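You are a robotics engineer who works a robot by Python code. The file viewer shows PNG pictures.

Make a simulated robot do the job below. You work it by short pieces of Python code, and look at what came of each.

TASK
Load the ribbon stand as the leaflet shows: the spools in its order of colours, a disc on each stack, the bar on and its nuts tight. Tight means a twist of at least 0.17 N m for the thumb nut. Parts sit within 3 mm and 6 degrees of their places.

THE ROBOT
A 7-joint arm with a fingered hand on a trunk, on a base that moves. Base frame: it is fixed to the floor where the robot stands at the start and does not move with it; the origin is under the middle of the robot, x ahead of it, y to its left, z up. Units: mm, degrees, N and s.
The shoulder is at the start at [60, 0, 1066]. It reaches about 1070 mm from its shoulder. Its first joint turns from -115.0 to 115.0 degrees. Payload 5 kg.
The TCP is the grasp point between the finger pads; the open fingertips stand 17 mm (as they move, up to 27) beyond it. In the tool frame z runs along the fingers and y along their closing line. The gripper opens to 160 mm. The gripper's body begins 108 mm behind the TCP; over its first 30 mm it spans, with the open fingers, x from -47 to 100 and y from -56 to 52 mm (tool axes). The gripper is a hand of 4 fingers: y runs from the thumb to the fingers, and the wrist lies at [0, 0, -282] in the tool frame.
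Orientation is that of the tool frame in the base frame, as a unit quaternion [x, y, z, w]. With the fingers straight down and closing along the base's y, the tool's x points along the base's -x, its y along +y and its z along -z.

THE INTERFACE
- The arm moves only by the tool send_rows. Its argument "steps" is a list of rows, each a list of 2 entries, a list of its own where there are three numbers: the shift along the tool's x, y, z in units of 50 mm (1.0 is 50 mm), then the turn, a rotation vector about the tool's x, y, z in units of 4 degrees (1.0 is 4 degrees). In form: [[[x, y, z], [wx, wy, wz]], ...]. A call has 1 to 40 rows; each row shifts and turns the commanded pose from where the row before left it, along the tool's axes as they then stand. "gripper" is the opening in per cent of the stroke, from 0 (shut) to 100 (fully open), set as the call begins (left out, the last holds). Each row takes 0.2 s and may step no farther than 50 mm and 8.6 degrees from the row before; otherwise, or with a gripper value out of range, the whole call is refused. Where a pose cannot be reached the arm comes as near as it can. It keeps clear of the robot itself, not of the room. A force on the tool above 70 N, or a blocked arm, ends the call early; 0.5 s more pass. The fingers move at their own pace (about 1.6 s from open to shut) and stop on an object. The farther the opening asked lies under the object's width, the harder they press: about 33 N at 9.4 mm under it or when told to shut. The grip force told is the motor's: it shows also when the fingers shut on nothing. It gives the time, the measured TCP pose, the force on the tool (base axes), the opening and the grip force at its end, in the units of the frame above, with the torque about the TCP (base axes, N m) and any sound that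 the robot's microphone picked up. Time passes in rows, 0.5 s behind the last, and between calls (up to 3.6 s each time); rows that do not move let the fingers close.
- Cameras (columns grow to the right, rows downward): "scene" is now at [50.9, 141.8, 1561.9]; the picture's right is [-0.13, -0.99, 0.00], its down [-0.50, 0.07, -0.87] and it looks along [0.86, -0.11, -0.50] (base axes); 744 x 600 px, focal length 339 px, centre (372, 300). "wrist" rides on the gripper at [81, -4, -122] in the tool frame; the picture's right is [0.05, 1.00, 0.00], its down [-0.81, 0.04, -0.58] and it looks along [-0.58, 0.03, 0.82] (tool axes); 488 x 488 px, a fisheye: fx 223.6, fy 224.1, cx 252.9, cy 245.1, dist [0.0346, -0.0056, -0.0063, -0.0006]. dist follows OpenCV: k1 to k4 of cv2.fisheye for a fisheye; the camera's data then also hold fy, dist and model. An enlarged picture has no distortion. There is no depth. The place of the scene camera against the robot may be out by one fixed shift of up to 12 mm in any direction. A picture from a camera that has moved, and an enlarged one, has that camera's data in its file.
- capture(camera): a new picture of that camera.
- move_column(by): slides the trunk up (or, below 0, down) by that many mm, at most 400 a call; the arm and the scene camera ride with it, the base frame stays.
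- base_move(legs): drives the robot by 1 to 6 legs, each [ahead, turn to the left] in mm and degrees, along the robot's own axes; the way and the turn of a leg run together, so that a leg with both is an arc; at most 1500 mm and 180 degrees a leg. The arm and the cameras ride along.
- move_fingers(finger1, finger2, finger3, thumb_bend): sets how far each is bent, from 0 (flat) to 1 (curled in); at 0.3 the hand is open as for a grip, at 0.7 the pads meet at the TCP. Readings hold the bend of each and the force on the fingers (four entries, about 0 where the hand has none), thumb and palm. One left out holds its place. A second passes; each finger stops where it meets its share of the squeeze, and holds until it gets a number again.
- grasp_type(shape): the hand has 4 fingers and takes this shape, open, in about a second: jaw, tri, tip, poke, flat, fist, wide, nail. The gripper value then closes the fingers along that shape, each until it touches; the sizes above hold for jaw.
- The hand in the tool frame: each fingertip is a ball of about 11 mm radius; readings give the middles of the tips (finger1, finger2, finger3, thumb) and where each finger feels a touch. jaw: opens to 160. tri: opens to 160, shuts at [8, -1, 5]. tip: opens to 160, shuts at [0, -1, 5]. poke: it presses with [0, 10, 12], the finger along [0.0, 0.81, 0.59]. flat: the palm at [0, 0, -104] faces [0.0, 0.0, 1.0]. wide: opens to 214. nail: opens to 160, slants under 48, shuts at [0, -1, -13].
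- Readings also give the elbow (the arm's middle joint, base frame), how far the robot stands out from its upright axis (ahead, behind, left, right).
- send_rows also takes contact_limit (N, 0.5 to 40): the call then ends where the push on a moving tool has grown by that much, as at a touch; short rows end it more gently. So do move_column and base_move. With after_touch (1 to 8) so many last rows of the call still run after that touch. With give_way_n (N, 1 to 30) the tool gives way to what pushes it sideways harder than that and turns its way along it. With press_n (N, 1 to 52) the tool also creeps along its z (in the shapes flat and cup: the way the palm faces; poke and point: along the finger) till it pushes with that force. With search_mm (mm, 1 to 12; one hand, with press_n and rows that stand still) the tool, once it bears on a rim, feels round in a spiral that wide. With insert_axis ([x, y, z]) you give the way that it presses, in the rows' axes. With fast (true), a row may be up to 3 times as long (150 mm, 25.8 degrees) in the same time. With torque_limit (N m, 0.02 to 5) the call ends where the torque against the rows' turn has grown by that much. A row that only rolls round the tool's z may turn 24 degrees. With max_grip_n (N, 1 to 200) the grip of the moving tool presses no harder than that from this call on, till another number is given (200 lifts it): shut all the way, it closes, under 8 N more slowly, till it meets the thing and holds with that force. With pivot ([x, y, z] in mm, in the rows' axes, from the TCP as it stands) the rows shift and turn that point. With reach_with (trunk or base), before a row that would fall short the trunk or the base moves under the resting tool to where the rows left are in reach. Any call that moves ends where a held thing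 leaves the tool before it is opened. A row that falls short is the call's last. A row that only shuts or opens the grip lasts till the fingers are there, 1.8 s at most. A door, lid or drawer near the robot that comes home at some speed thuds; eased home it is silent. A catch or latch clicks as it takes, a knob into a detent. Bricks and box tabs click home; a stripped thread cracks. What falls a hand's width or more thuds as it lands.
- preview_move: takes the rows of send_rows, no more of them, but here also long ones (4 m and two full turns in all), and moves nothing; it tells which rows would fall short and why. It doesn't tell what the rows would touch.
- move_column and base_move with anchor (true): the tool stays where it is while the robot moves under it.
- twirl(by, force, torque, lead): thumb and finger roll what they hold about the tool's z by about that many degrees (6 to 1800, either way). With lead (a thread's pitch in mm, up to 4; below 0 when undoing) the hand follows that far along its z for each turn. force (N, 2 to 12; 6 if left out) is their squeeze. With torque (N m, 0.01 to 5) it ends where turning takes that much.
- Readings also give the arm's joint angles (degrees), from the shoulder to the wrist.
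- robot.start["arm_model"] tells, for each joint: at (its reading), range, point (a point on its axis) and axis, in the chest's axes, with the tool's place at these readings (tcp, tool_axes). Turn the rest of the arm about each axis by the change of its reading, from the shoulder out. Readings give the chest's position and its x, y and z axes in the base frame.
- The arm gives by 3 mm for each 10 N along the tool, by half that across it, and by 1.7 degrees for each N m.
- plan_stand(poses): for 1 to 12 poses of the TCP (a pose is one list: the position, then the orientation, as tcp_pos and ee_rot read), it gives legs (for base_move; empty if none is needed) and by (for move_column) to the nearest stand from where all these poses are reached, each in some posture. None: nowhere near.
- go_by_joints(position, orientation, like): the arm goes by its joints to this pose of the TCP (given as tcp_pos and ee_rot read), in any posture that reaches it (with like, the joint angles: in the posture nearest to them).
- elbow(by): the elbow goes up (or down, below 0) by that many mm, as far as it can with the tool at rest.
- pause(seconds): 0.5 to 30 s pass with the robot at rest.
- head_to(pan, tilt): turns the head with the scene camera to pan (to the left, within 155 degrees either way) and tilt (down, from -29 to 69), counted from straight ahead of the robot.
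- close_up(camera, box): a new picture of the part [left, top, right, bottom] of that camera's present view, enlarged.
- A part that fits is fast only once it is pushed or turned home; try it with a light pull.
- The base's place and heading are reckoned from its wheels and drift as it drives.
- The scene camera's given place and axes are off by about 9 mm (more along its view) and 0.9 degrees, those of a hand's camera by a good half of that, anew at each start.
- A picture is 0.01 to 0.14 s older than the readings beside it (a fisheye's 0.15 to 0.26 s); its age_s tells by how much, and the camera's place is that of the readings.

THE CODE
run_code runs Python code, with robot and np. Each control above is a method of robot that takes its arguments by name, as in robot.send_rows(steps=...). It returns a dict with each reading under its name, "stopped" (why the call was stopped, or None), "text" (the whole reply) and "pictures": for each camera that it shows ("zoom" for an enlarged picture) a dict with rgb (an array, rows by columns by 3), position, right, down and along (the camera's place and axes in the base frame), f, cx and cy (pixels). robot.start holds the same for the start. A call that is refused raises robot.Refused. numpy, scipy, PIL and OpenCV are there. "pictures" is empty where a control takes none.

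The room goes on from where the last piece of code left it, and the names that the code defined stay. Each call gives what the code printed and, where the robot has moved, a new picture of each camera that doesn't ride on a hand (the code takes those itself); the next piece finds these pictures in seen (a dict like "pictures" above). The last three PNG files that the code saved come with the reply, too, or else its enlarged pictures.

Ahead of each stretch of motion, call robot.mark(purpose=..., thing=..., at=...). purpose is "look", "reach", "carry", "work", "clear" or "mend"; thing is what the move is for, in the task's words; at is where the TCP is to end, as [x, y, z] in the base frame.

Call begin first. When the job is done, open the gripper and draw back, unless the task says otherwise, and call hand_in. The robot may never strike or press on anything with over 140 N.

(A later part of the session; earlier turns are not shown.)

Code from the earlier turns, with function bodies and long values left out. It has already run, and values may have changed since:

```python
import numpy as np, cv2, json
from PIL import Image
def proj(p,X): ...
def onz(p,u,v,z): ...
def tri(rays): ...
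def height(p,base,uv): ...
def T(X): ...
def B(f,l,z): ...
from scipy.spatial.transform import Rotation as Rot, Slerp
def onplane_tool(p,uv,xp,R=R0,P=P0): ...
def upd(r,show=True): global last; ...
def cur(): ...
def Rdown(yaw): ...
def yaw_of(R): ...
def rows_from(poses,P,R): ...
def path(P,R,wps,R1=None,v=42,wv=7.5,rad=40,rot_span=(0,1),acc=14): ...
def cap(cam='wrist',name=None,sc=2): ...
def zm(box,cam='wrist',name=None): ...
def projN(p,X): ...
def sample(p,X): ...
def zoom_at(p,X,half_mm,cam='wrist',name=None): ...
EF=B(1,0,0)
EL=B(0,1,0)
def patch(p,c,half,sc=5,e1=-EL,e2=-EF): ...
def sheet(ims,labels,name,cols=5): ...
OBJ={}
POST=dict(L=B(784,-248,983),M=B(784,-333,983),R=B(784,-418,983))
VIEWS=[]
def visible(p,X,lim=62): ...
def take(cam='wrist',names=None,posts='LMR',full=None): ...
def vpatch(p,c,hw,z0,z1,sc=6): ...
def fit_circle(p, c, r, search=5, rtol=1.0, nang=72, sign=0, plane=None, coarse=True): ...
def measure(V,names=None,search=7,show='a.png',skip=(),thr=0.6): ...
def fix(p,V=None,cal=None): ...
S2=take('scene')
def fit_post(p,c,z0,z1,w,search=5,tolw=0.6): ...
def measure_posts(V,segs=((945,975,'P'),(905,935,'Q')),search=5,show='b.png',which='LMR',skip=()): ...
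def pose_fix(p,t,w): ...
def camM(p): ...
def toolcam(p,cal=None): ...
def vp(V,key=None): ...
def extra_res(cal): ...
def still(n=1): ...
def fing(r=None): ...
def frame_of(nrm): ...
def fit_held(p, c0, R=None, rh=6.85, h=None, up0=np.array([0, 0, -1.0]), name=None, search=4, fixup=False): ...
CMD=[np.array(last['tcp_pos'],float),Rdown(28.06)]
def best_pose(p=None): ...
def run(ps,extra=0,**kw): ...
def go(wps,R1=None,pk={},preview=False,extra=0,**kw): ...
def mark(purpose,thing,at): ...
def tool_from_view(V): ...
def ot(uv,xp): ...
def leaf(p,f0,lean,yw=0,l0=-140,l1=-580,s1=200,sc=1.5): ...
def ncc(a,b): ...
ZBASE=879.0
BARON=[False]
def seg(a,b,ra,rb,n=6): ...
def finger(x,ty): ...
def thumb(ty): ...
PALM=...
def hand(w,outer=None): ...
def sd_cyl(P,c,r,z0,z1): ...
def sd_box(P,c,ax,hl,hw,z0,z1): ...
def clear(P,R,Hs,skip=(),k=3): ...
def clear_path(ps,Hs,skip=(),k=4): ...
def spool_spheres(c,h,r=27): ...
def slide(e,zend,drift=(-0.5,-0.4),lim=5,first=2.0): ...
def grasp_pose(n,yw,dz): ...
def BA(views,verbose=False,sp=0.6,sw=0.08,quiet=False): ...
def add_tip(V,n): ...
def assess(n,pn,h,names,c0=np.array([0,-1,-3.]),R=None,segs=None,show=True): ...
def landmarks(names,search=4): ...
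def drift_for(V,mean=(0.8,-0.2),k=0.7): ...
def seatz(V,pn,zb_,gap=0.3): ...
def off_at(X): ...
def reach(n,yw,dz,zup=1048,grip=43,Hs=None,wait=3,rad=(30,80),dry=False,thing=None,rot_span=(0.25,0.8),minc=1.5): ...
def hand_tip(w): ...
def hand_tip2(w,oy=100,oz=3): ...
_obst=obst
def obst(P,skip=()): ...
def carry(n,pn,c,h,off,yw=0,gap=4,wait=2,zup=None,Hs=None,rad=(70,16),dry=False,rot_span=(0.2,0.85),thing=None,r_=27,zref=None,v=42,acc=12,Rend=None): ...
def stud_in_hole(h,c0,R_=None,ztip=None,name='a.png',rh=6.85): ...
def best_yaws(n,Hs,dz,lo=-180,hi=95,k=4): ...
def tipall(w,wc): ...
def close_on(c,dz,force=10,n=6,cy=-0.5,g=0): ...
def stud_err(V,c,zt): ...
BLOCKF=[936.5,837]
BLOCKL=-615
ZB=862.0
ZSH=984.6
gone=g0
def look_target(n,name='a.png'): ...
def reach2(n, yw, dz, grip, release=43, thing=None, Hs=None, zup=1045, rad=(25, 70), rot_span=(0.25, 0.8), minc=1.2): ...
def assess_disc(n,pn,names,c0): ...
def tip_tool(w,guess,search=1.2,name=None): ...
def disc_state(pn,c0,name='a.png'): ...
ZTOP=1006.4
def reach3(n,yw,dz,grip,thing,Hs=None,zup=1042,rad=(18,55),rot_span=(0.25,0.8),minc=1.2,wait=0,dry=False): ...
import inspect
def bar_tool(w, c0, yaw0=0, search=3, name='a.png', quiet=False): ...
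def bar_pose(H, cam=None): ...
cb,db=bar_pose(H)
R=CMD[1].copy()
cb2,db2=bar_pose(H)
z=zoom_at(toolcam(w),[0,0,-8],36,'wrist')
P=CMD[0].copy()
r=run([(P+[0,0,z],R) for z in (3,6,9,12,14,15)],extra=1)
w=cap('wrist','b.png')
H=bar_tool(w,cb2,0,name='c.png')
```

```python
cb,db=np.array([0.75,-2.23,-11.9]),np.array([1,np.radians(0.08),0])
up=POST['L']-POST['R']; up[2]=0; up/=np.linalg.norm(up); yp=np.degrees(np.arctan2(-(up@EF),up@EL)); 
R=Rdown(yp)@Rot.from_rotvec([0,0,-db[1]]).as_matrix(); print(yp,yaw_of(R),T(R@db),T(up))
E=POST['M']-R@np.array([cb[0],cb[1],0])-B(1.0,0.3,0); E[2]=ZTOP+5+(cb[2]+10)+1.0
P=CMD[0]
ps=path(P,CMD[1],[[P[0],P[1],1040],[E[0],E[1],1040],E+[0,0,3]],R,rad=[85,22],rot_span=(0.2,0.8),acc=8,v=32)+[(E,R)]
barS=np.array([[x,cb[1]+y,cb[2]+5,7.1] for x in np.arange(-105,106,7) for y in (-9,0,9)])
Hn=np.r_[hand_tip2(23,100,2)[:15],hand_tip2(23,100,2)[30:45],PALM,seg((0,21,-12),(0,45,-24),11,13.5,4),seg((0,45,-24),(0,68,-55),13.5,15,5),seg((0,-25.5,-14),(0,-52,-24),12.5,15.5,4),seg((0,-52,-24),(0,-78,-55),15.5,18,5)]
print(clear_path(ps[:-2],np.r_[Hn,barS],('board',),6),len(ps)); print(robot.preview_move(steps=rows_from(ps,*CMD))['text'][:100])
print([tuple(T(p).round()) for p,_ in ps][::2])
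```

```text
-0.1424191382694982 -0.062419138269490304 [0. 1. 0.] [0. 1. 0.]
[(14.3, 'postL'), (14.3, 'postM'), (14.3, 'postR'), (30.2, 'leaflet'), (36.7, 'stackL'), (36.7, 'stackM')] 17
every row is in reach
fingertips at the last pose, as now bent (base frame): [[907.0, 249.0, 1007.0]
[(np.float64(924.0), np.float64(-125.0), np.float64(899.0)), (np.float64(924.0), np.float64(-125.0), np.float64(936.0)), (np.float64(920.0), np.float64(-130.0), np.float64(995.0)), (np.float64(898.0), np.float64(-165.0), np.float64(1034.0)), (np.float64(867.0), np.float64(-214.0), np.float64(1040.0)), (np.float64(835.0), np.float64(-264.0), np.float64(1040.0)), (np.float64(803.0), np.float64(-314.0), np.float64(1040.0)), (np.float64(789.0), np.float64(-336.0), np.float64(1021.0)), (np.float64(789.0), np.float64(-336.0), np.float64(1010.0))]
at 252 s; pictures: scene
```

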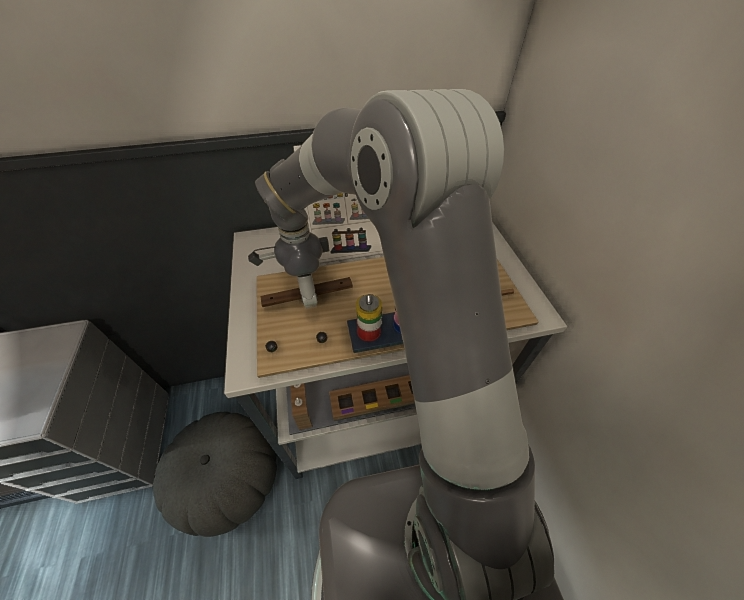

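```python
r=run(ps,extra=2); fing()
w=cap('wrist','b.png'); H=bar_tool(w,cb,0,name='c.png'); cb4,db4=bar_pose(H)
Pt,Rt=best_pose(w)
for n in 'LMR': print(n,Rt.T@(np.r_[POST[n][:2],ZTOP]-Pt))
z=zoom_at(toolcam(w),cb4+85*db4+[0,0,10],12,'wrist'); Image.fromarray((255*(z['rgb']/255.)**0.6).astype('u1')).resize((732,732),Image.LANCZOS).save('a.png')
```

```text
t 254.3 stop stopped in row 11: the held thing left the tool; the commanded pose is now the measured one | T [ 858.86 -227.88 1038.1 ] yaw 1.34 zax [ 0.21 -0.15] F [ 0.8  -0.43  0.  ] Tq [-0.05  0.03 -0.03] w 9.1 gf 0.0
   vs aim [ 69.95 108.25  27.6 ]
   n 19 off [0. 0. 0.] [0. 0. 0.] [('heard', 'thud')]
  ff [0.0, 0.1, 0.0, 0.0, 0.0, 0.1] tips [[30.5, 123.0, -14.0], [-0.1, 12.4, -12.4], [-29.9, 124.1, -13.6], [-0.2, -18.6, -14.0]] touch None bend [0.03, 0.73, 0.02, 0.58] 
1 [ 86.44  -0.13 -11.9 ] 3.31 0.3611111111111111
0 [ -1.04  -1.32 -11.9 ] 3.02 0.5555555555555556
-1 [-86.69  -0.89 -11.9 ] 3.05 0.5833333333333334
bar mid [0. 0. 8.] yaw 0.00 pitch 0.00 res 0.0
L [-19.7  -71.29  31.08]
M [-104.61  -73.41   31.34]
R [-189.44  -75.57   31.61]
at 254 s; pictures: scene, b.png, c.png, a.png
```

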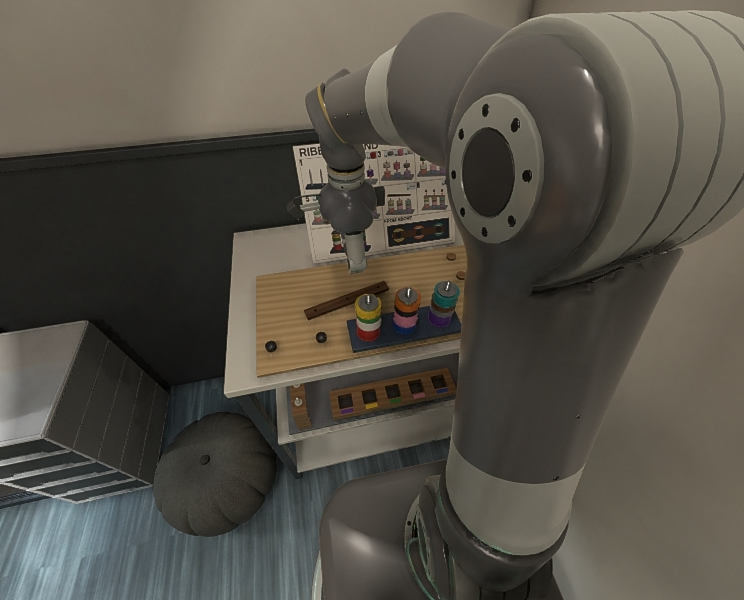

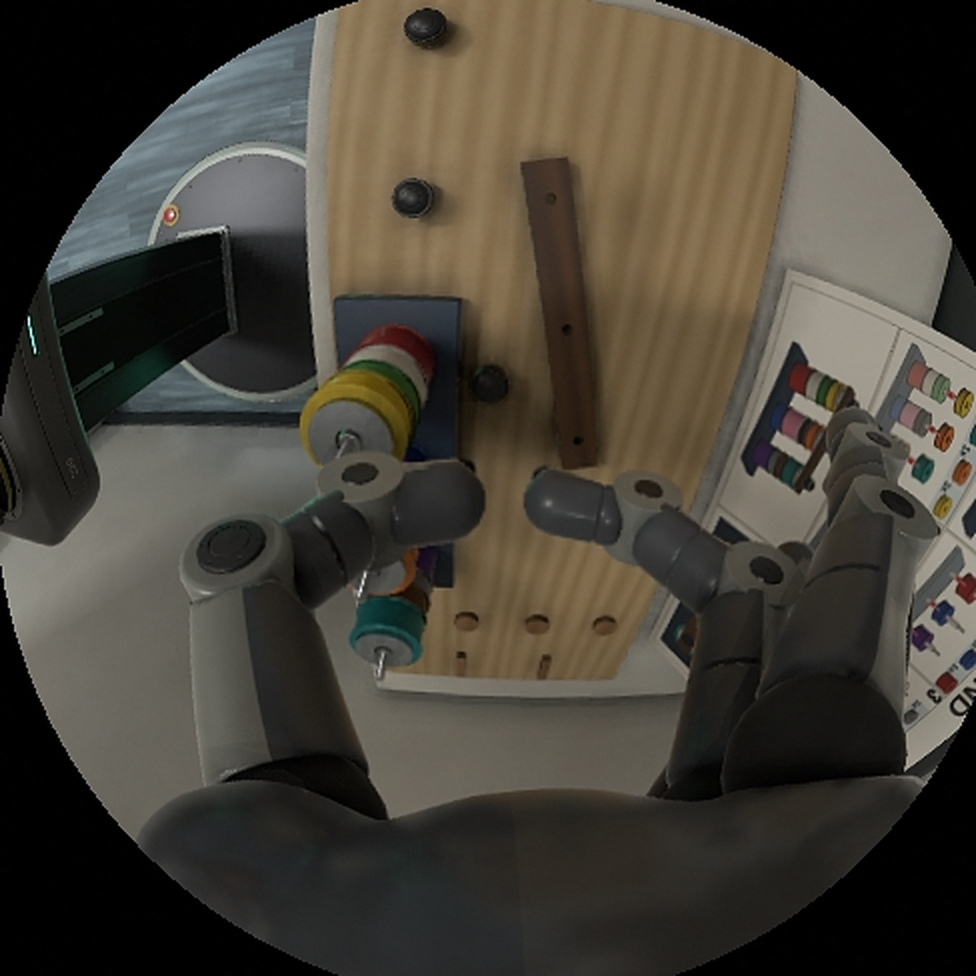

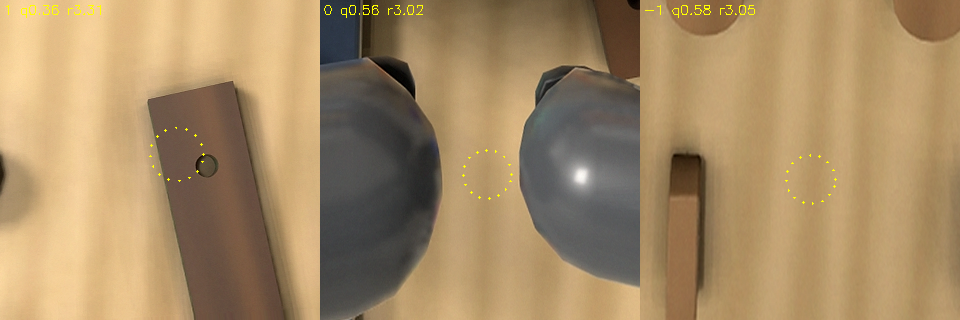

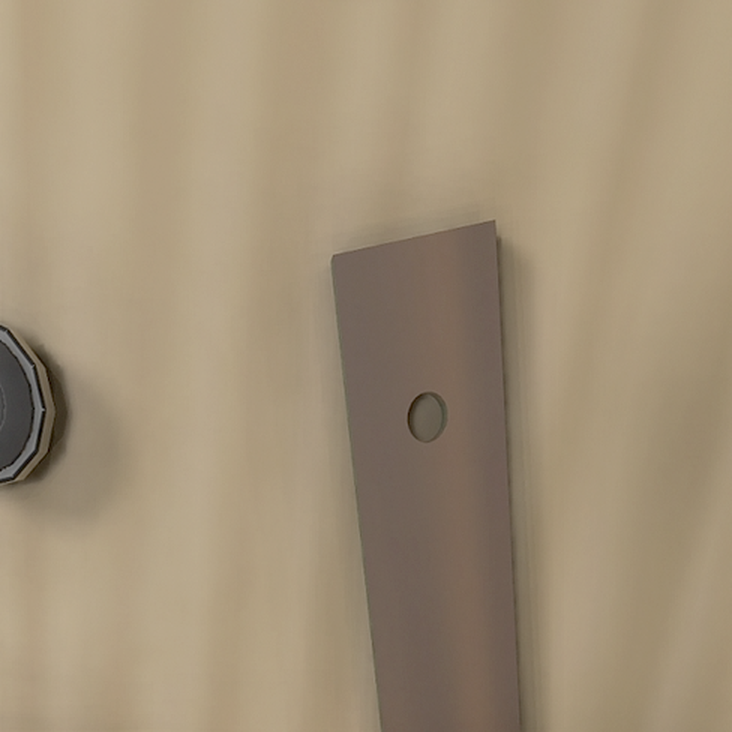

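```python
gone.discard('bar'); [gone.discard(n) for n in('b1','b2','b3')]
w=cap('wrist'); wf=fix(w)
old={n:OBJ[n]['X'].copy() for n in('n1','n2','n3')}
for n,uv in (('b1',(551,199)),('b2',(566,329)),('b3',(577,440))):
    OBJ[n]['X']=onz(wf,uv[0]/2-0.25,uv[1]/2-0.25,873.6); print(n,T(OBJ[n]['X']))
    for V in VIEWS: V.get('m',{}).pop(n,None)
V=take(names=['b1','b2','b3','n1','n2','n3'],posts=''); V['cmd']=CMD[0].copy(); measure(V,show='a.png',search=4,thr=0.6)
add_tip(V,'L'); add_tip(V,'R')
for n,m in V['m'].items(): 
    X=onz(vp(V,n),*m['uv'],OBJ[n]['X'][2]); print(n,T(X),T(X-OBJ[n]['X']))
    if n[0]=='b': OBJ[n]['X']=X
ub=OBJ['b1']['X']-OBJ['b3']['X']; yb=np.degrees(np.arctan2(-(ub@EF),ub@EL)); print('yaw',yb,np.linalg.norm(ub))
s=cap('scene'); z=zoom_at(pose_fix(s,S2['d'][:3],S2['d'][3:]),B(880,-260,880),230,'scene','c.png')
print(BLOCKF,BLOCKL,T(CMD[0]))
```

```text
b1 [ 877.73 -138.3   873.6 ]
b2 [ 896.25 -220.49  873.6 ]
b3 [ 915.77 -302.68  873.6 ]
tip L [ 0.16 -2.16] 1.76 0.5555555555555556 [-2.89 -1.52] False
tip R [-2.22  1.26] 1.86 0.5 [-2.83 -0.56] False
b1 [ 877.56 -138.65  873.6 ] [-0.17 -0.35  0.  ]
b2 [ 897.6  -221.66  873.6 ] [ 1.35 -1.17  0.  ]
b3 [ 917.56 -304.38  873.6 ] [ 1.8 -1.7  0. ]
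n1 [796.16 -29.55 878.46] [-2.42  0.33  0.  ]
n2 [ 795.91 -142.75  878.61] [-2.42 -0.76  0.  ]
yaw 13.569942137328312 170.48787959157283
[936.5, 837] -615 [ 858.86 -227.88 1038.1 ]
at 254 s; pictures: a.png, c.png
```

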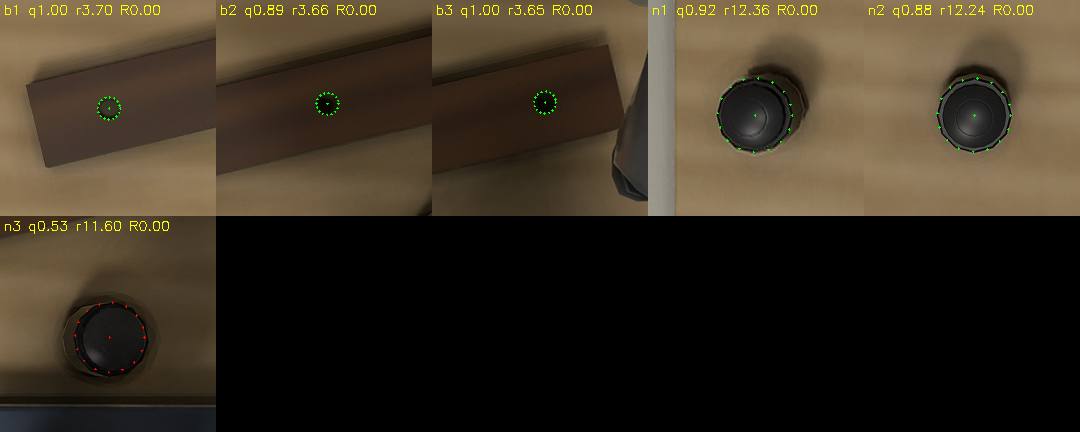

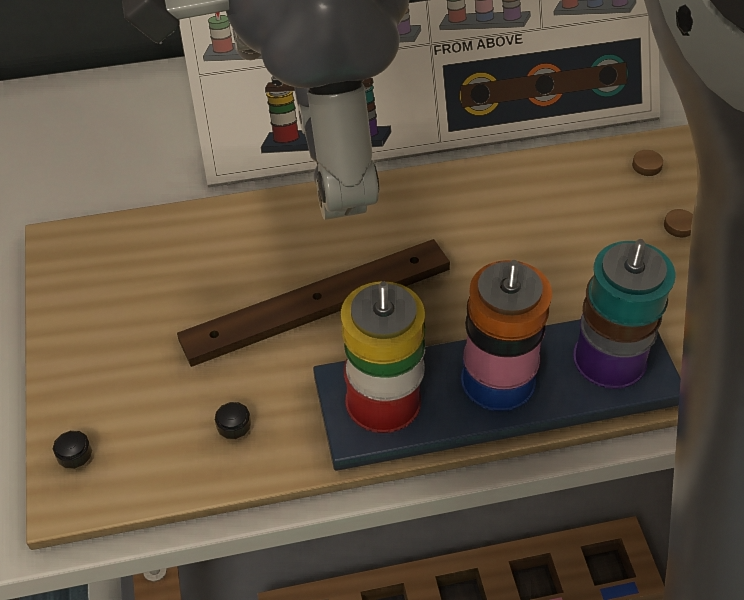

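```python
for n in('b1','b2','b3'): OBJ[n]['X']=OBJ[n]['X']+B(2.4,0.3,0)
def hand_nail(w,oy=124,oz=-14):
    ty=w/2+10.8; d=(w-39)*0.25
    sp=hand_tip2(w,oy,oz)
    return np.r_[sp[:15],sp[30:45],PALM,seg((0,ty,-12),(0,ty+24,-25),10,13,4),seg((0,ty+24,-25),(0,72+d,-55),13,15,5),seg((0,72+d,-55),(0,42,-112),15,15,6),
        seg((0,-ty-2,-14),(0,-ty-28,-27),12,15,4),seg((0,-ty-28,-27),(0,-80-d,-57),15,18,5),seg((0,-80-d,-57),(0,-40,-112),18,18,6)]
ub/=np.linalg.norm(ub); R=Rdown(yb); X=OBJ['b2']['X']+62*ub
G=X+R[:,1]*1.2-B(0.5,0.3,0); G[2]=864.5
P=CMD[0]
ps=path(P,CMD[1],[[G[0],G[1],P[2]-8],G+[0,0,2]],R,rad=60,rot_span=(0,0.5),acc=12,wv=8.4)+[(G,R)]
print(clear_path(ps,hand_nail(39),k=7),len(ps)); print(robot.preview_move(steps=rows_from(ps,*CMD))['text'][:60])
mark('mend','bar',G)
r=run(ps,extra=1,gripper=25); fing()
w=cap('wrist','b.png'); H=bar_tool(w,np.array([-62,-1,-9.0]),0,search=5,name='c.png'); cb,db=bar_pose(H)
```

```text
[(4.5, 'board'), (7.8, 'bar'), (17.8, 'base'), (19.5, 'n2'), (27.7, 'stackL'), (31.8, 'leaflet'), (47.8, 'postL')] 9
every row is in reach
fingertips at the last pose, as now be
t 256.7 stop None | T [ 887.47 -159.72  864.5 ] yaw 13.51 zax [0. 0.] F [ 0.28  0.05 -0.3 ] Tq [ 0.01 -0.04 -0.03] w 37.6 gf 0.0
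   n 10 off [1.35 1.38 0.  ] [ 0.    0.   -0.06] []
  ff [0.1, 0.0, 0.1, 0.0, 0.1, 0.0] tips [[29.9, 123.8, -15.0], [0.3, 30.9, -11.5], [-29.4, 125.0, -15.1], [-0.4, -33.3, -14.0]] touch None bend [0.02, 0.64, 0.01, 0.5] 
1 [25.28 -3.25 -9.  ] 3.59 0.8472222222222222
0 [-58.56  -2.99  -9.  ] 3.56 0.9583333333333334
-1 [-141.85   -2.8    -9.  ] 3.53 1.0
bar mid [-60.07  -2.97  -7.77] yaw -0.16 pitch -0.25 res 0.02
at 257 s; pictures: scene, b.png, c.png
```

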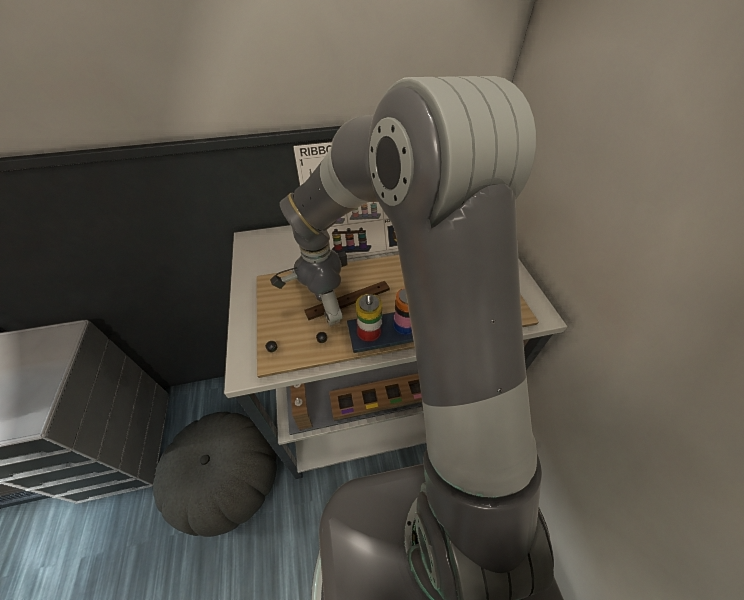

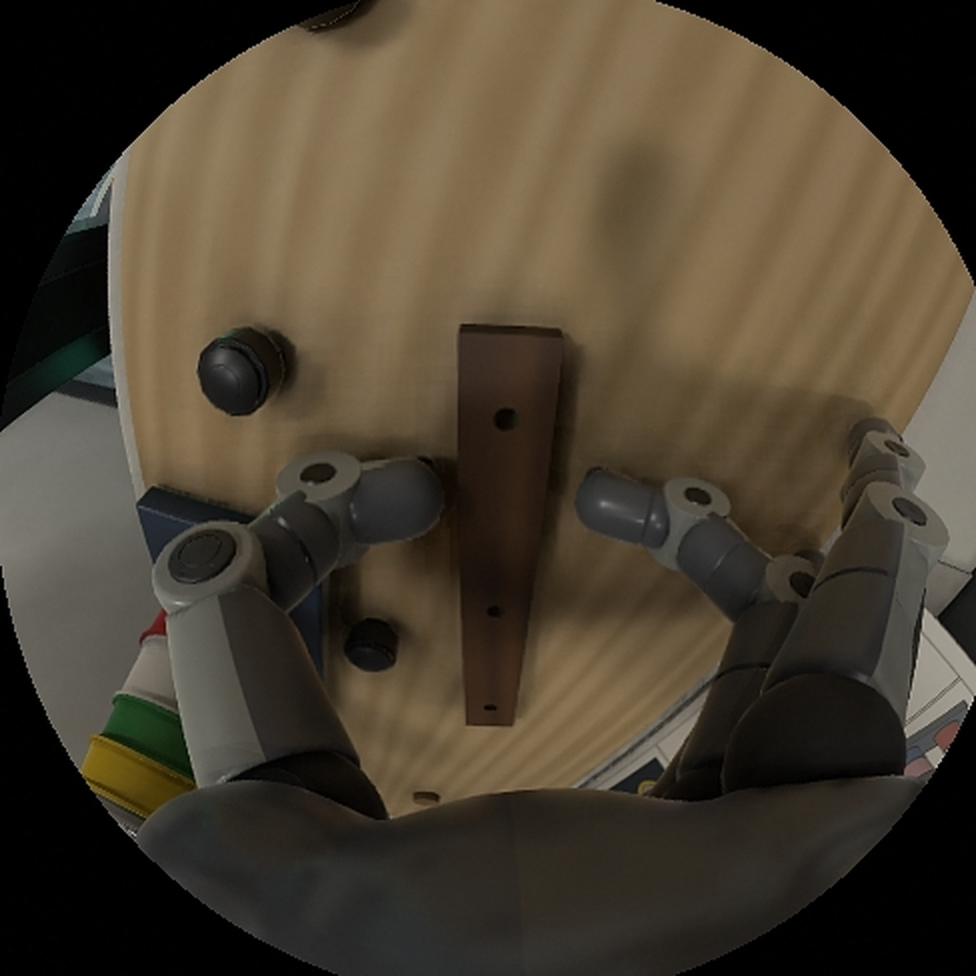

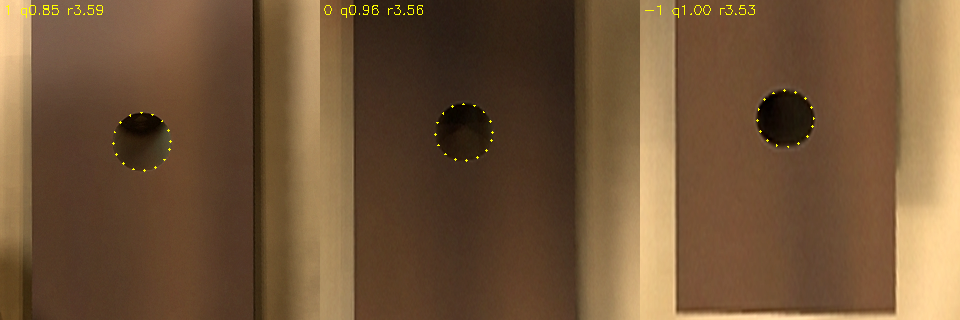

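```python
P=CMD[0]+CMD[1]@np.array([0,-1.4,5.8]); R=CMD[1].copy()
r=run([((CMD[0]+2*P)/3,R),(P,R)]); fing()
r=upd(robot.send_rows(steps=still(5),press_n=6,gripper=0,max_grip_n=5)); fing()
w=cap('wrist','b.png'); H=bar_tool(w,np.array([-60,-2,-12.5]),0,search=4,name='c.png'); cb,db=bar_pose(H)
```

```text
t 257.4 stop None | T [ 885.87 -160.81  860.  ] yaw 13.51 zax [0.19 0.13] F [ 0.6 -0.9  3.3] Tq [-0.   -0.02  0.04] w 38.2 gf 0.1
   n 2 off [1.11 0.62 1.3 ] [ 0.13 -0.19 -0.06] []
  ff [0.0, 1.9, 0.0, 0.1, 1.1, 0.1] tips [[29.9, 123.8, -15.0], [0.3, 30.9, -11.5], [-29.4, 125.0, -15.1], [-0.4, -33.3, -14.0]] touch [None, [-0.2, 23.9, -1.4], None, [-0.2, -30.7, -0.8]] bend [0.02, 0.64, 0.01, 0.5] 
t 259.3 stop None | T [ 888.38 -159.62  860.7 ] yaw 13.62 zax [1.46 0.31] F [2.89 0.32 7.2 ] Tq [ 0.2  -0.72 -0.04] w 24.2 gf 5.1
  ff [3.4, 3.7, 3.2, 0.1, 4.2, 0.0] tips [[30.3, 114.6, -6.8], [0.1, 21.0, -12.0], [-29.9, 116.1, -6.6], [0.7, -26.3, -14.8]] touch [[30.5, 115.2, 0.5], [-0.2, 12.7, -11.7], [-29.8, 116.3, 1.2], [-0.3, -16.6, -9.5]] bend [0.11, 0.7, 0.09, 0.53] 
1 [ 24.36  -1.6  -12.5 ] 3.63 0.8472222222222222
0 [-60.3   -2.19 -12.5 ] 3.61 1.0
-1 [-144.56   -2.77  -12.5 ] 3.58 1.0
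bar mid [-60.53  -2.18 -12.32] yaw 0.39 pitch -0.17 res 0.01
at 259 s; pictures: scene, b.png, c.png
```

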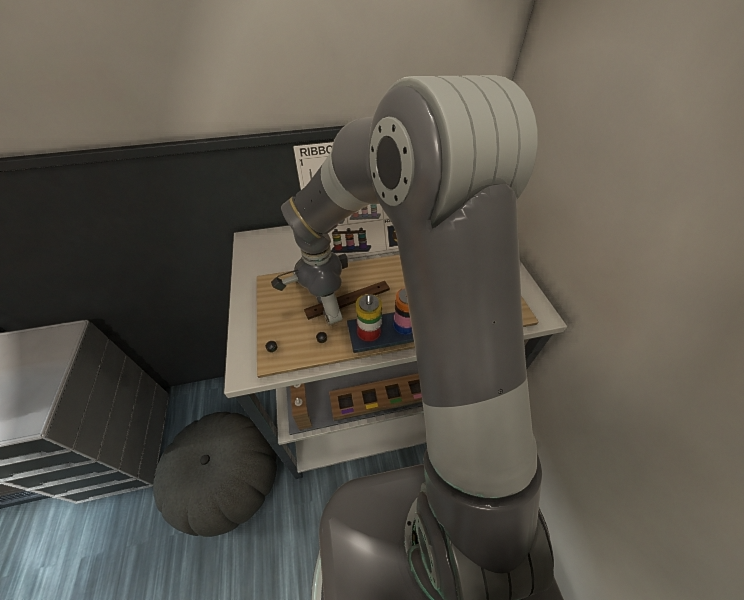

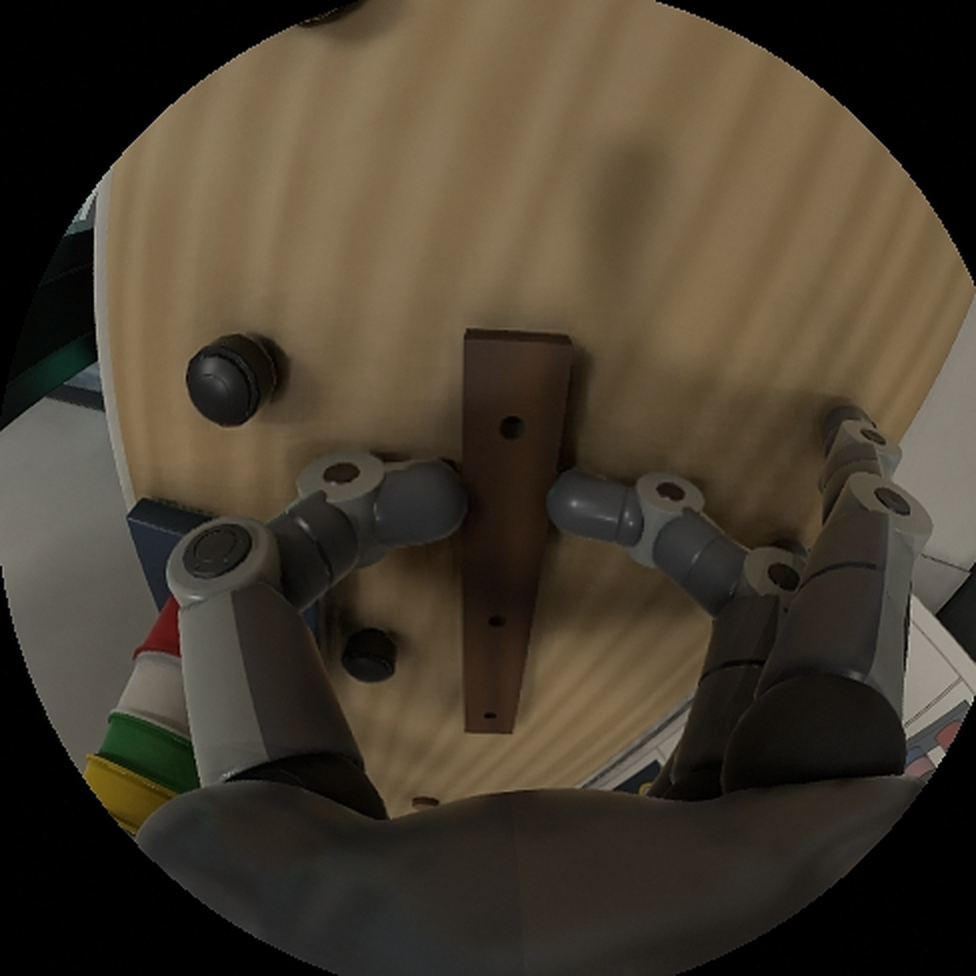

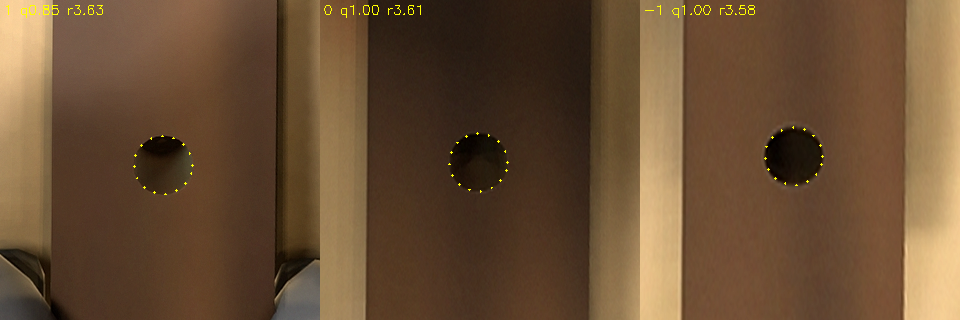

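```python
z=fix(zoom_at(fix(w),OBJ['n2']['X']-[0,0,5],26,'wrist'))
Pt,Rt=best_pose(w)
im,e=vpatch(z,OBJ['n2']['X'],22,850,895,12); im=(255*(im/255.)**0.55).astype('u1').copy()
for zz in range(860,895,5): cv2.line(im,(255,int((895-zz)*12)),(275,int((895-zz)*12)),(255,255,0),1); cv2.putText(im,str(zz),(280,int((895-zz)*12)+4),0,0.4,(255,255,0),1)
Image.fromarray(im).save('a.png'); d=z['position']-OBJ['n2']['X']; print('elev',np.degrees(np.arctan2(d[2],np.hypot(d[0],d[1]))))
Image.fromarray((255*(z['rgb']/255.)**0.55).astype('u1')).resize((732,732),Image.LANCZOS).save('b.png')
s=cap('scene'); zs=zoom_at(pose_fix(s,S2['d'][:3],S2['d'][3:]),OBJ['n1']['X'],25,'scene','c.png')
```

```text
elev 51.20776463780277
at 259 s; pictures: a.png, b.png, c.png
```

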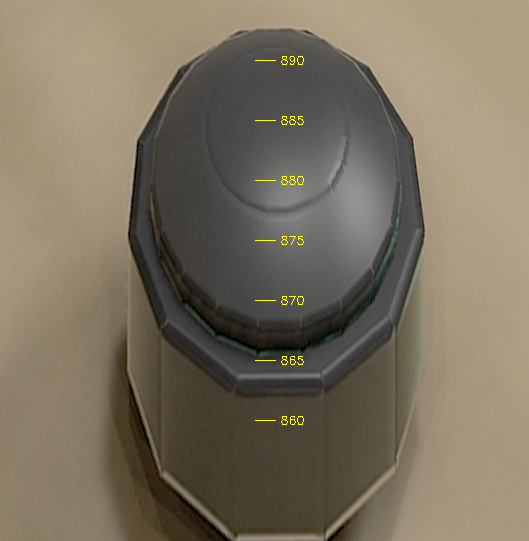

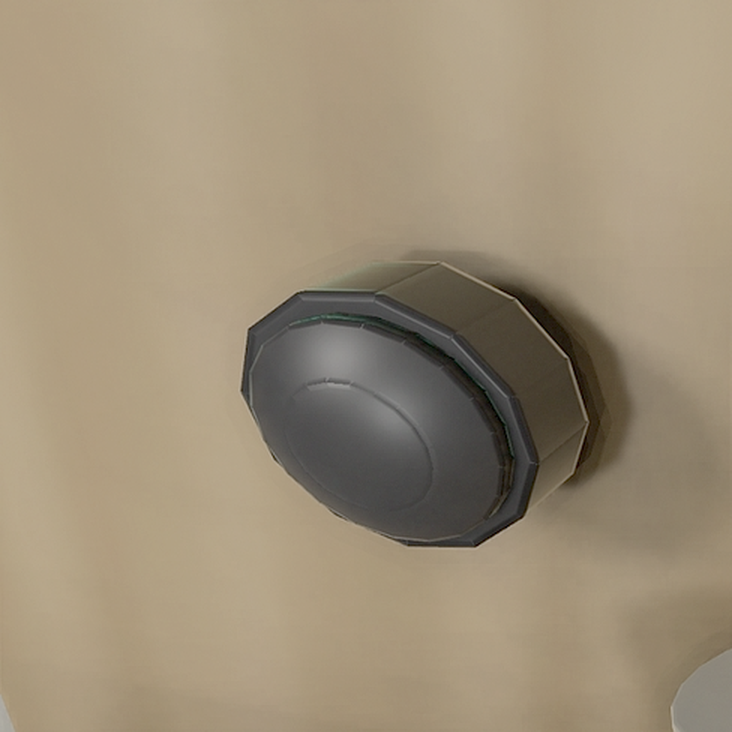

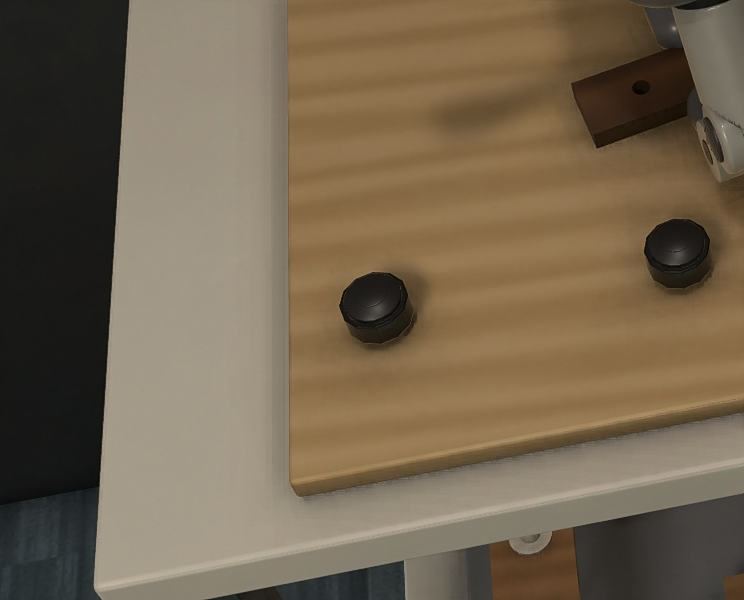

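```python
src=inspect.getsource(_obst).replace("(2 if n[0]=='n' else 0)","(5 if n[0]=='n' else 0)").replace('110,12.5,','110,14,').replace('985,997','984.6,994.6'); print('5 if' in src)
def _obst(P,skip=()):
    D={}
    for n,O in OBJ.items():
        if n[0]=='n' and len(n)==2 and n not in gone and n not in skip:
            D[n]=np.minimum(sd_cyl(P,O['X'],12.5,ZB,878.5),np.maximum(np.linalg.norm(P-np.r_[O['X'][:2],872.1],axis=1)-13.5,ZB-P[:,2]))
    if 'bar' not in gone and 'bar' not in skip: D['bar']=sd_box(P,OBJ['b2']['X'],OBJ['b1']['X']-OBJ['b3']['X'],110,14,ZB,OBJ['b2']['X'][2])
    for n in 'LMR':
        if 'post'+n not in skip: D['post'+n]=np.minimum(sd_cyl(P,POST[n],6,ZBASE,ZSH),sd_cyl(P,POST[n],3,ZSH,ZTOP))
        if 'stack'+n not in skip: D['stack'+n]=np.minimum(sd_cyl(P,POST[n],27.5,ZBASE,979),sd_cyl(P,POST[n],21.7,979,984))
        if n in NUTON and 'nut'+n not in skip: D['nut'+n]=sd_cyl(P,POST[n],12.5,994.6,1016.6)
    if BARON[0] and 'baron' not in skip: D['baron']=sd_box(P,POST['M'],EL,110,14,984.6,994.6)
    D['base']=sd_box(P,POST['M'],EL,130,41,ZB,ZBASE)
    if 'board' not in skip: D['board']=P[:,2]-863.6
    f=P@EF; l=P@EL; D['leaflet']=np.hypot(np.maximum(((1058+0.68*(P[:,2]-860))-f)*0.827,-5),np.maximum(np.abs(l+360)-212,0))
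    return D
NUTON=set()
gone.add('bar'); gone.update(['b1','b2','b3'])
CMD[0]=np.r_[CMD[0][:2],859.3]; P=CMD[0].copy(); R0=CMD[1].copy()
def Ry(a): return Rot.from_rotvec([0,np.radians(a),0]).as_matrix()
def Rx(a): return Rot.from_rotvec([np.radians(a),0,0]).as_matrix()
def Rz(a): return Rot.from_rotvec([0,0,np.radians(a)]).as_matrix()
hb=np.array([24.4,-1.8,-1.7]); R1=Rdown(48)@Ry(6.3)
E=np.r_[OBJ['n1']['X'][:2],889.0]-R1@hb-B(1.2,0.8,0)
ps=[(np.r_[P[:2],z],R0@Ry(a)) for z,a in ((865,1.2),(872,3.2),(879,5.2))]
p2=path(ps[-1][0],ps[-1][1],[np.r_[P[:2],E[2]],E],R1,rad=10,v=16,acc=5,rot_span=(0.05,0.95))
ps+=p2
barS=np.array([[x,-2+y,-6.7,5.2] for x in np.arange(-165,46,7) for y in (-9,0,9)])
print(T(E),len(ps),clear_path(ps[3:],hand_nail(24,100,2),(),6),clear_path(ps,barS,('board',),5)); print(robot.preview_move(steps=rows_from(ps,*CMD))['text'][:60])
```

```text
True
[816.47 -45.45 884.63] 14 [(-9.4, 'board'), (13.3, 'n2'), (18.2, 'n1'), (21.3, 'base'), (25.5, 'stackL'), (47.0, 'postL')] [(3.2, 'n1'), (22.3, 'n3'), (37.6, 'n2'), (46.0, 'base'), (69.4, 'stackL')]
every row is in reach
fingertips at the last pose, as now be
at 259 s; pictures: scene
```

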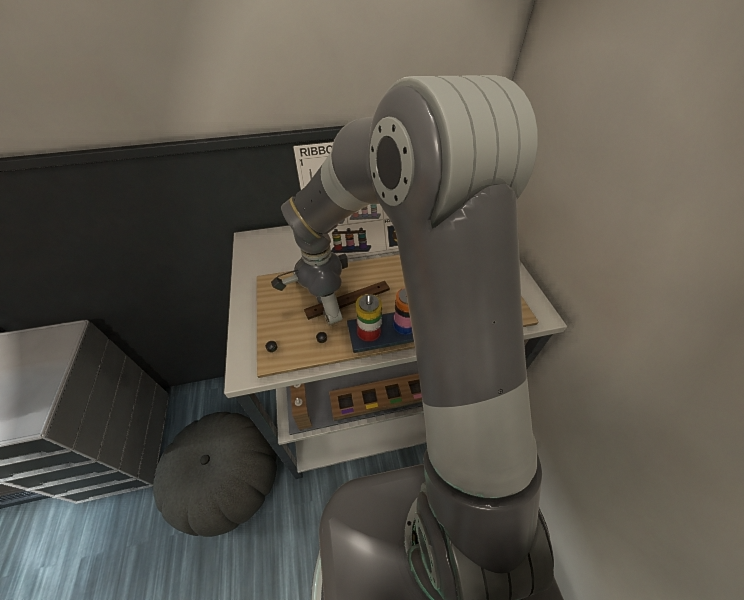

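```python
mark('mend','bar',E-[0,0,4])
r=run(ps,extra=1); fing()
w=cap('wrist','b.png'); H=bar_tool(w,np.array([-60.5,-2,-11.5]),0,search=4,name='c.png'); cb,db=bar_pose(H)
Pt,Rt=best_pose(w); print('hole bottom',T(Pt+Rt@(cb+85*db+[0,0,10])),'n1',T(OBJ['n1']['X']),'far end bottom',T(Pt+Rt@(cb-110*db+[0,0,10])))
s=cap('scene'); zs=zoom_at(pose_fix(s,S2['d'][:3],S2['d'][3:]),OBJ['n1']['X']+B(40,-40,0),100,'scene','a.png')
```

```text
t 262.6 stop None | T [818.27 -45.2  882.6 ] yaw 47.89 zax [-4.61  4.51] F [-0.37 -0.72 -0.7 ] Tq [ 0.02 -0.03  0.  ] w 23.7 gf 4.9
   n 15 off [ 1.79  0.25 -2.03] [ 0.29 -0.06 -0.11] []
  ff [0.1, 3.9, 0.0, 0.0, 3.7, 0.0] tips [[30.2, 99.4, 1.8], [0.1, 21.0, -12.0], [-30.3, 109.9, -3.3], [0.1, -26.7, -14.4]] touch [None, [-0.4, 12.5, -11.5], None, [0.1, -14.9, -11.6]] bend [0.22, 0.7, 0.13, 0.54] 
1 [ 23.68  -1.64 -11.5 ] 3.69 1.0
0 [-60.09  -2.17 -11.5 ] 3.5 1.0
-1 [-141.32   -2.76  -11.5 ] 3.49 1.0
bar mid [-60.54  -2.18 -11.14] yaw 0.33 pitch -1.14 res 0.06
hole bottom [799.72 -30.62 887.88] n1 [798.59 -29.88 878.46] far end bottom [ 942.49 -160.95  862.29]
at 263 s; pictures: scene, b.png, c.png, a.png
```

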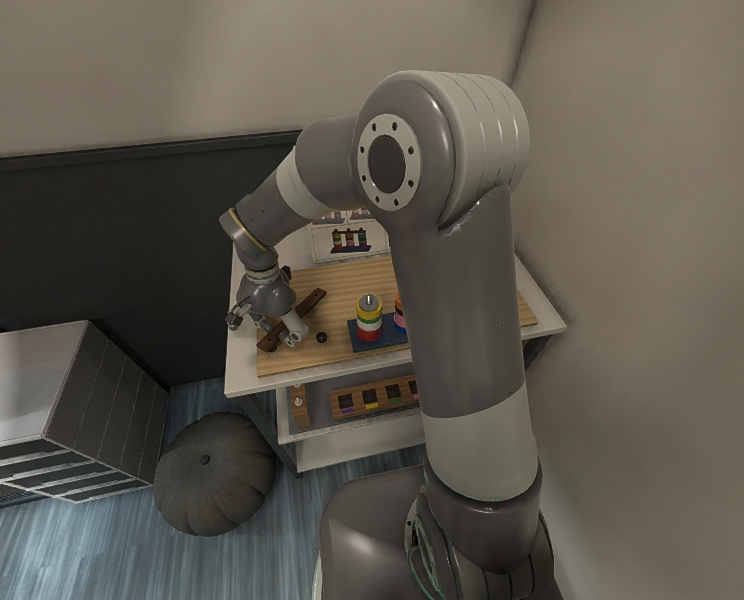

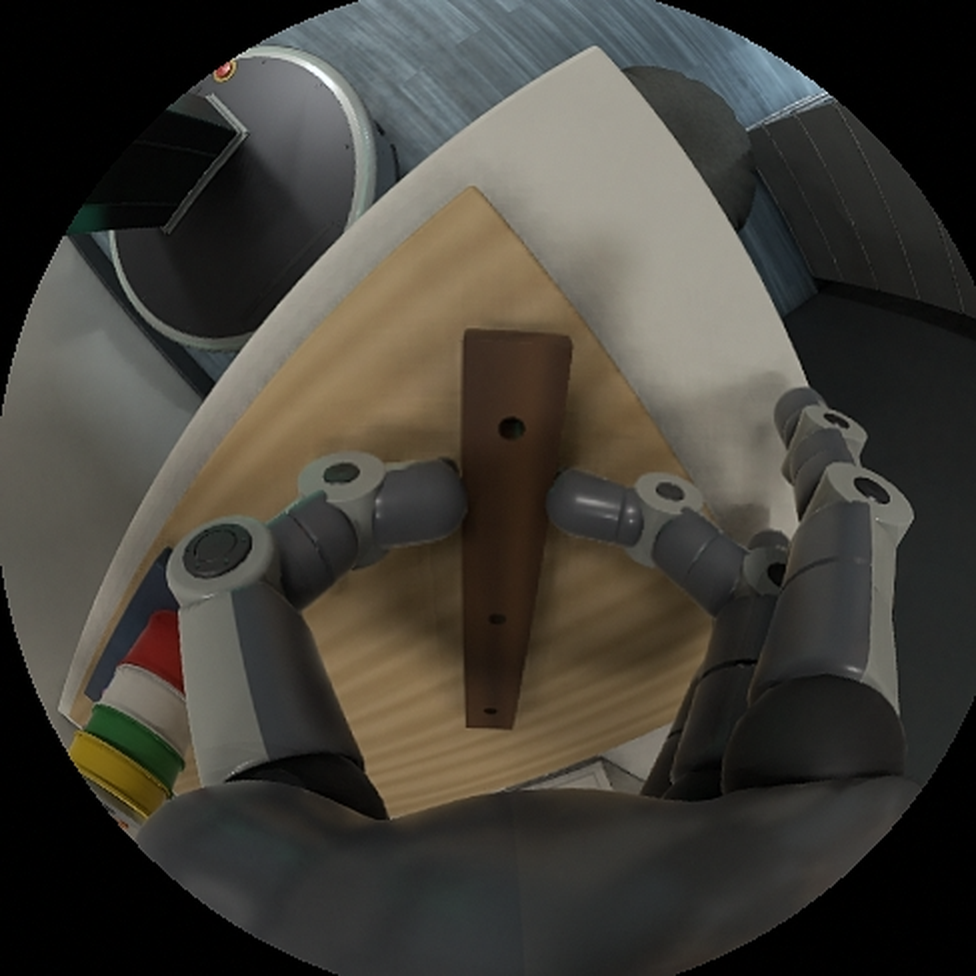

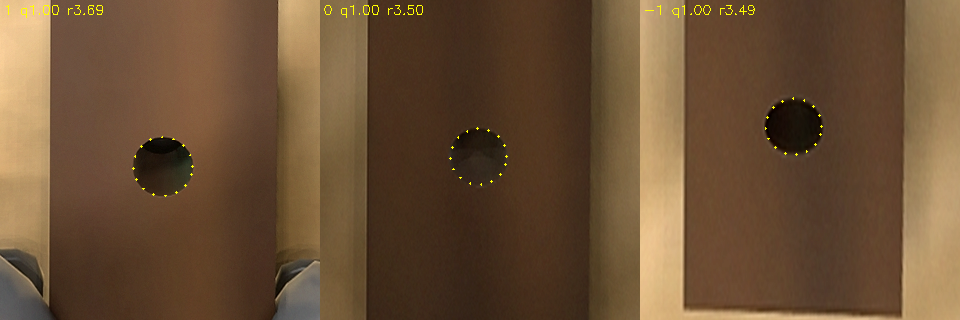

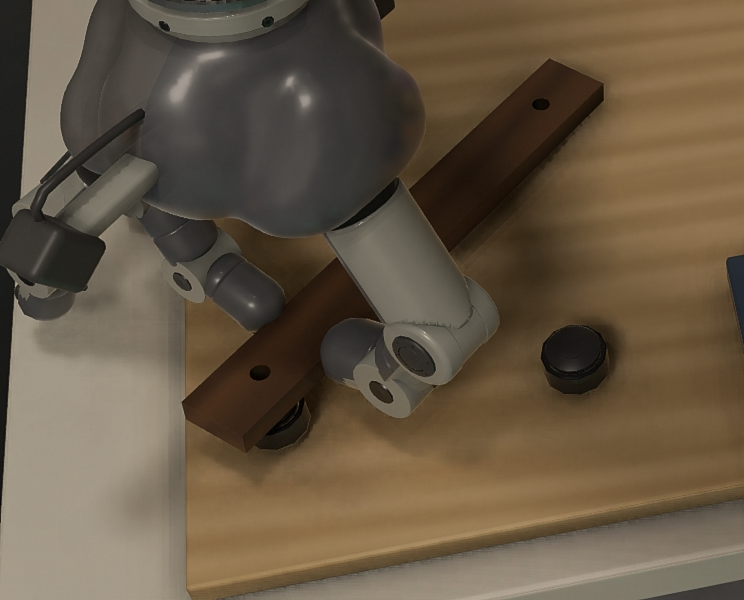

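```python
P=CMD[0]-[0,0,4.2]; R=CMD[1].copy()
r=run([((CMD[0]+P)/2,R),(P,R)]); fing()
r=run([(P,R)],extra=1,gripper=26); fing()
w=cap('wrist','b.png'); H=bar_tool(w,cb,0,search=4,name='c.png'); cb,db=bar_pose(H)
Pt,Rt=best_pose(w); print('hole bottom',T(Pt+Rt@(cb+85*db+[0,0,10])),'n1',T(OBJ['n1']['X']),'far end bottom',T(Pt+Rt@(cb-110*db+[0,0,10])))
s=cap('scene'); zs=zoom_at(pose_fix(s,S2['d'][:3],S2['d'][3:]),OBJ['n1']['X']+B(40,-40,0),100,'scene','a.png')
```

```text
t 263.4 stop None | T [818.78 -44.46 877.7 ] yaw 47.89 zax [-4.61  4.51] F [0.36 0.36 2.5 ] Tq [0.01 0.01 0.01] w 23.9 gf 4.7
   n 2 off [ 2.3   0.99 -2.73] [ 0.29 -0.06 -0.11] []
  ff [0.0, 4.2, 0.0, 0.0, 4.7, 0.1] tips [[30.2, 99.4, 1.8], [0.1, 21.0, -12.0], [-30.3, 109.9, -3.3], [0.1, -26.7, -14.4]] touch [None, [0.1, 12.9, -12.0], None, [-0.7, -15.6, -11.8]] bend [0.22, 0.7, 0.13, 0.54] 
t 265.3 stop None | T [818.78 -44.46 877.2 ] yaw 47.89 zax [-4.61  4.51] F [ 0.59 -1.26 -0.2 ] Tq [0.   0.   0.01] w 41.6 gf 0.0
   n 2 off [ 2.3   0.99 -3.23] [ 0.29 -0.06 -0.11] []
  ff [0.0, 0.0, 0.0, 0.0, 0.0, 0.0] tips [[30.5, 124.6, -15.4], [0.8, 31.2, -12.3], [-30.1, 123.1, -13.4], [0.0, -34.0, -13.4]] touch None bend [0.02, 0.64, 0.03, 0.5] 
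1 [ 23.28  -1.58 -11.14] 3.72 1.0
0 [-63.19  -2.01 -11.14] 3.65 0.9305555555555556
-1 [-149.53   -2.38  -11.14] 3.69 1.0
bar mid [-60.54  -2.08 -13.18] yaw 0.26 pitch -0.05 res 0.01
hole bottom [799.73 -29.86 883.59] n1 [798.59 -29.88 878.46] far end bottom [ 942.77 -160.54  861.55]
at 265 s; pictures: scene, b.png, c.png, a.png
```

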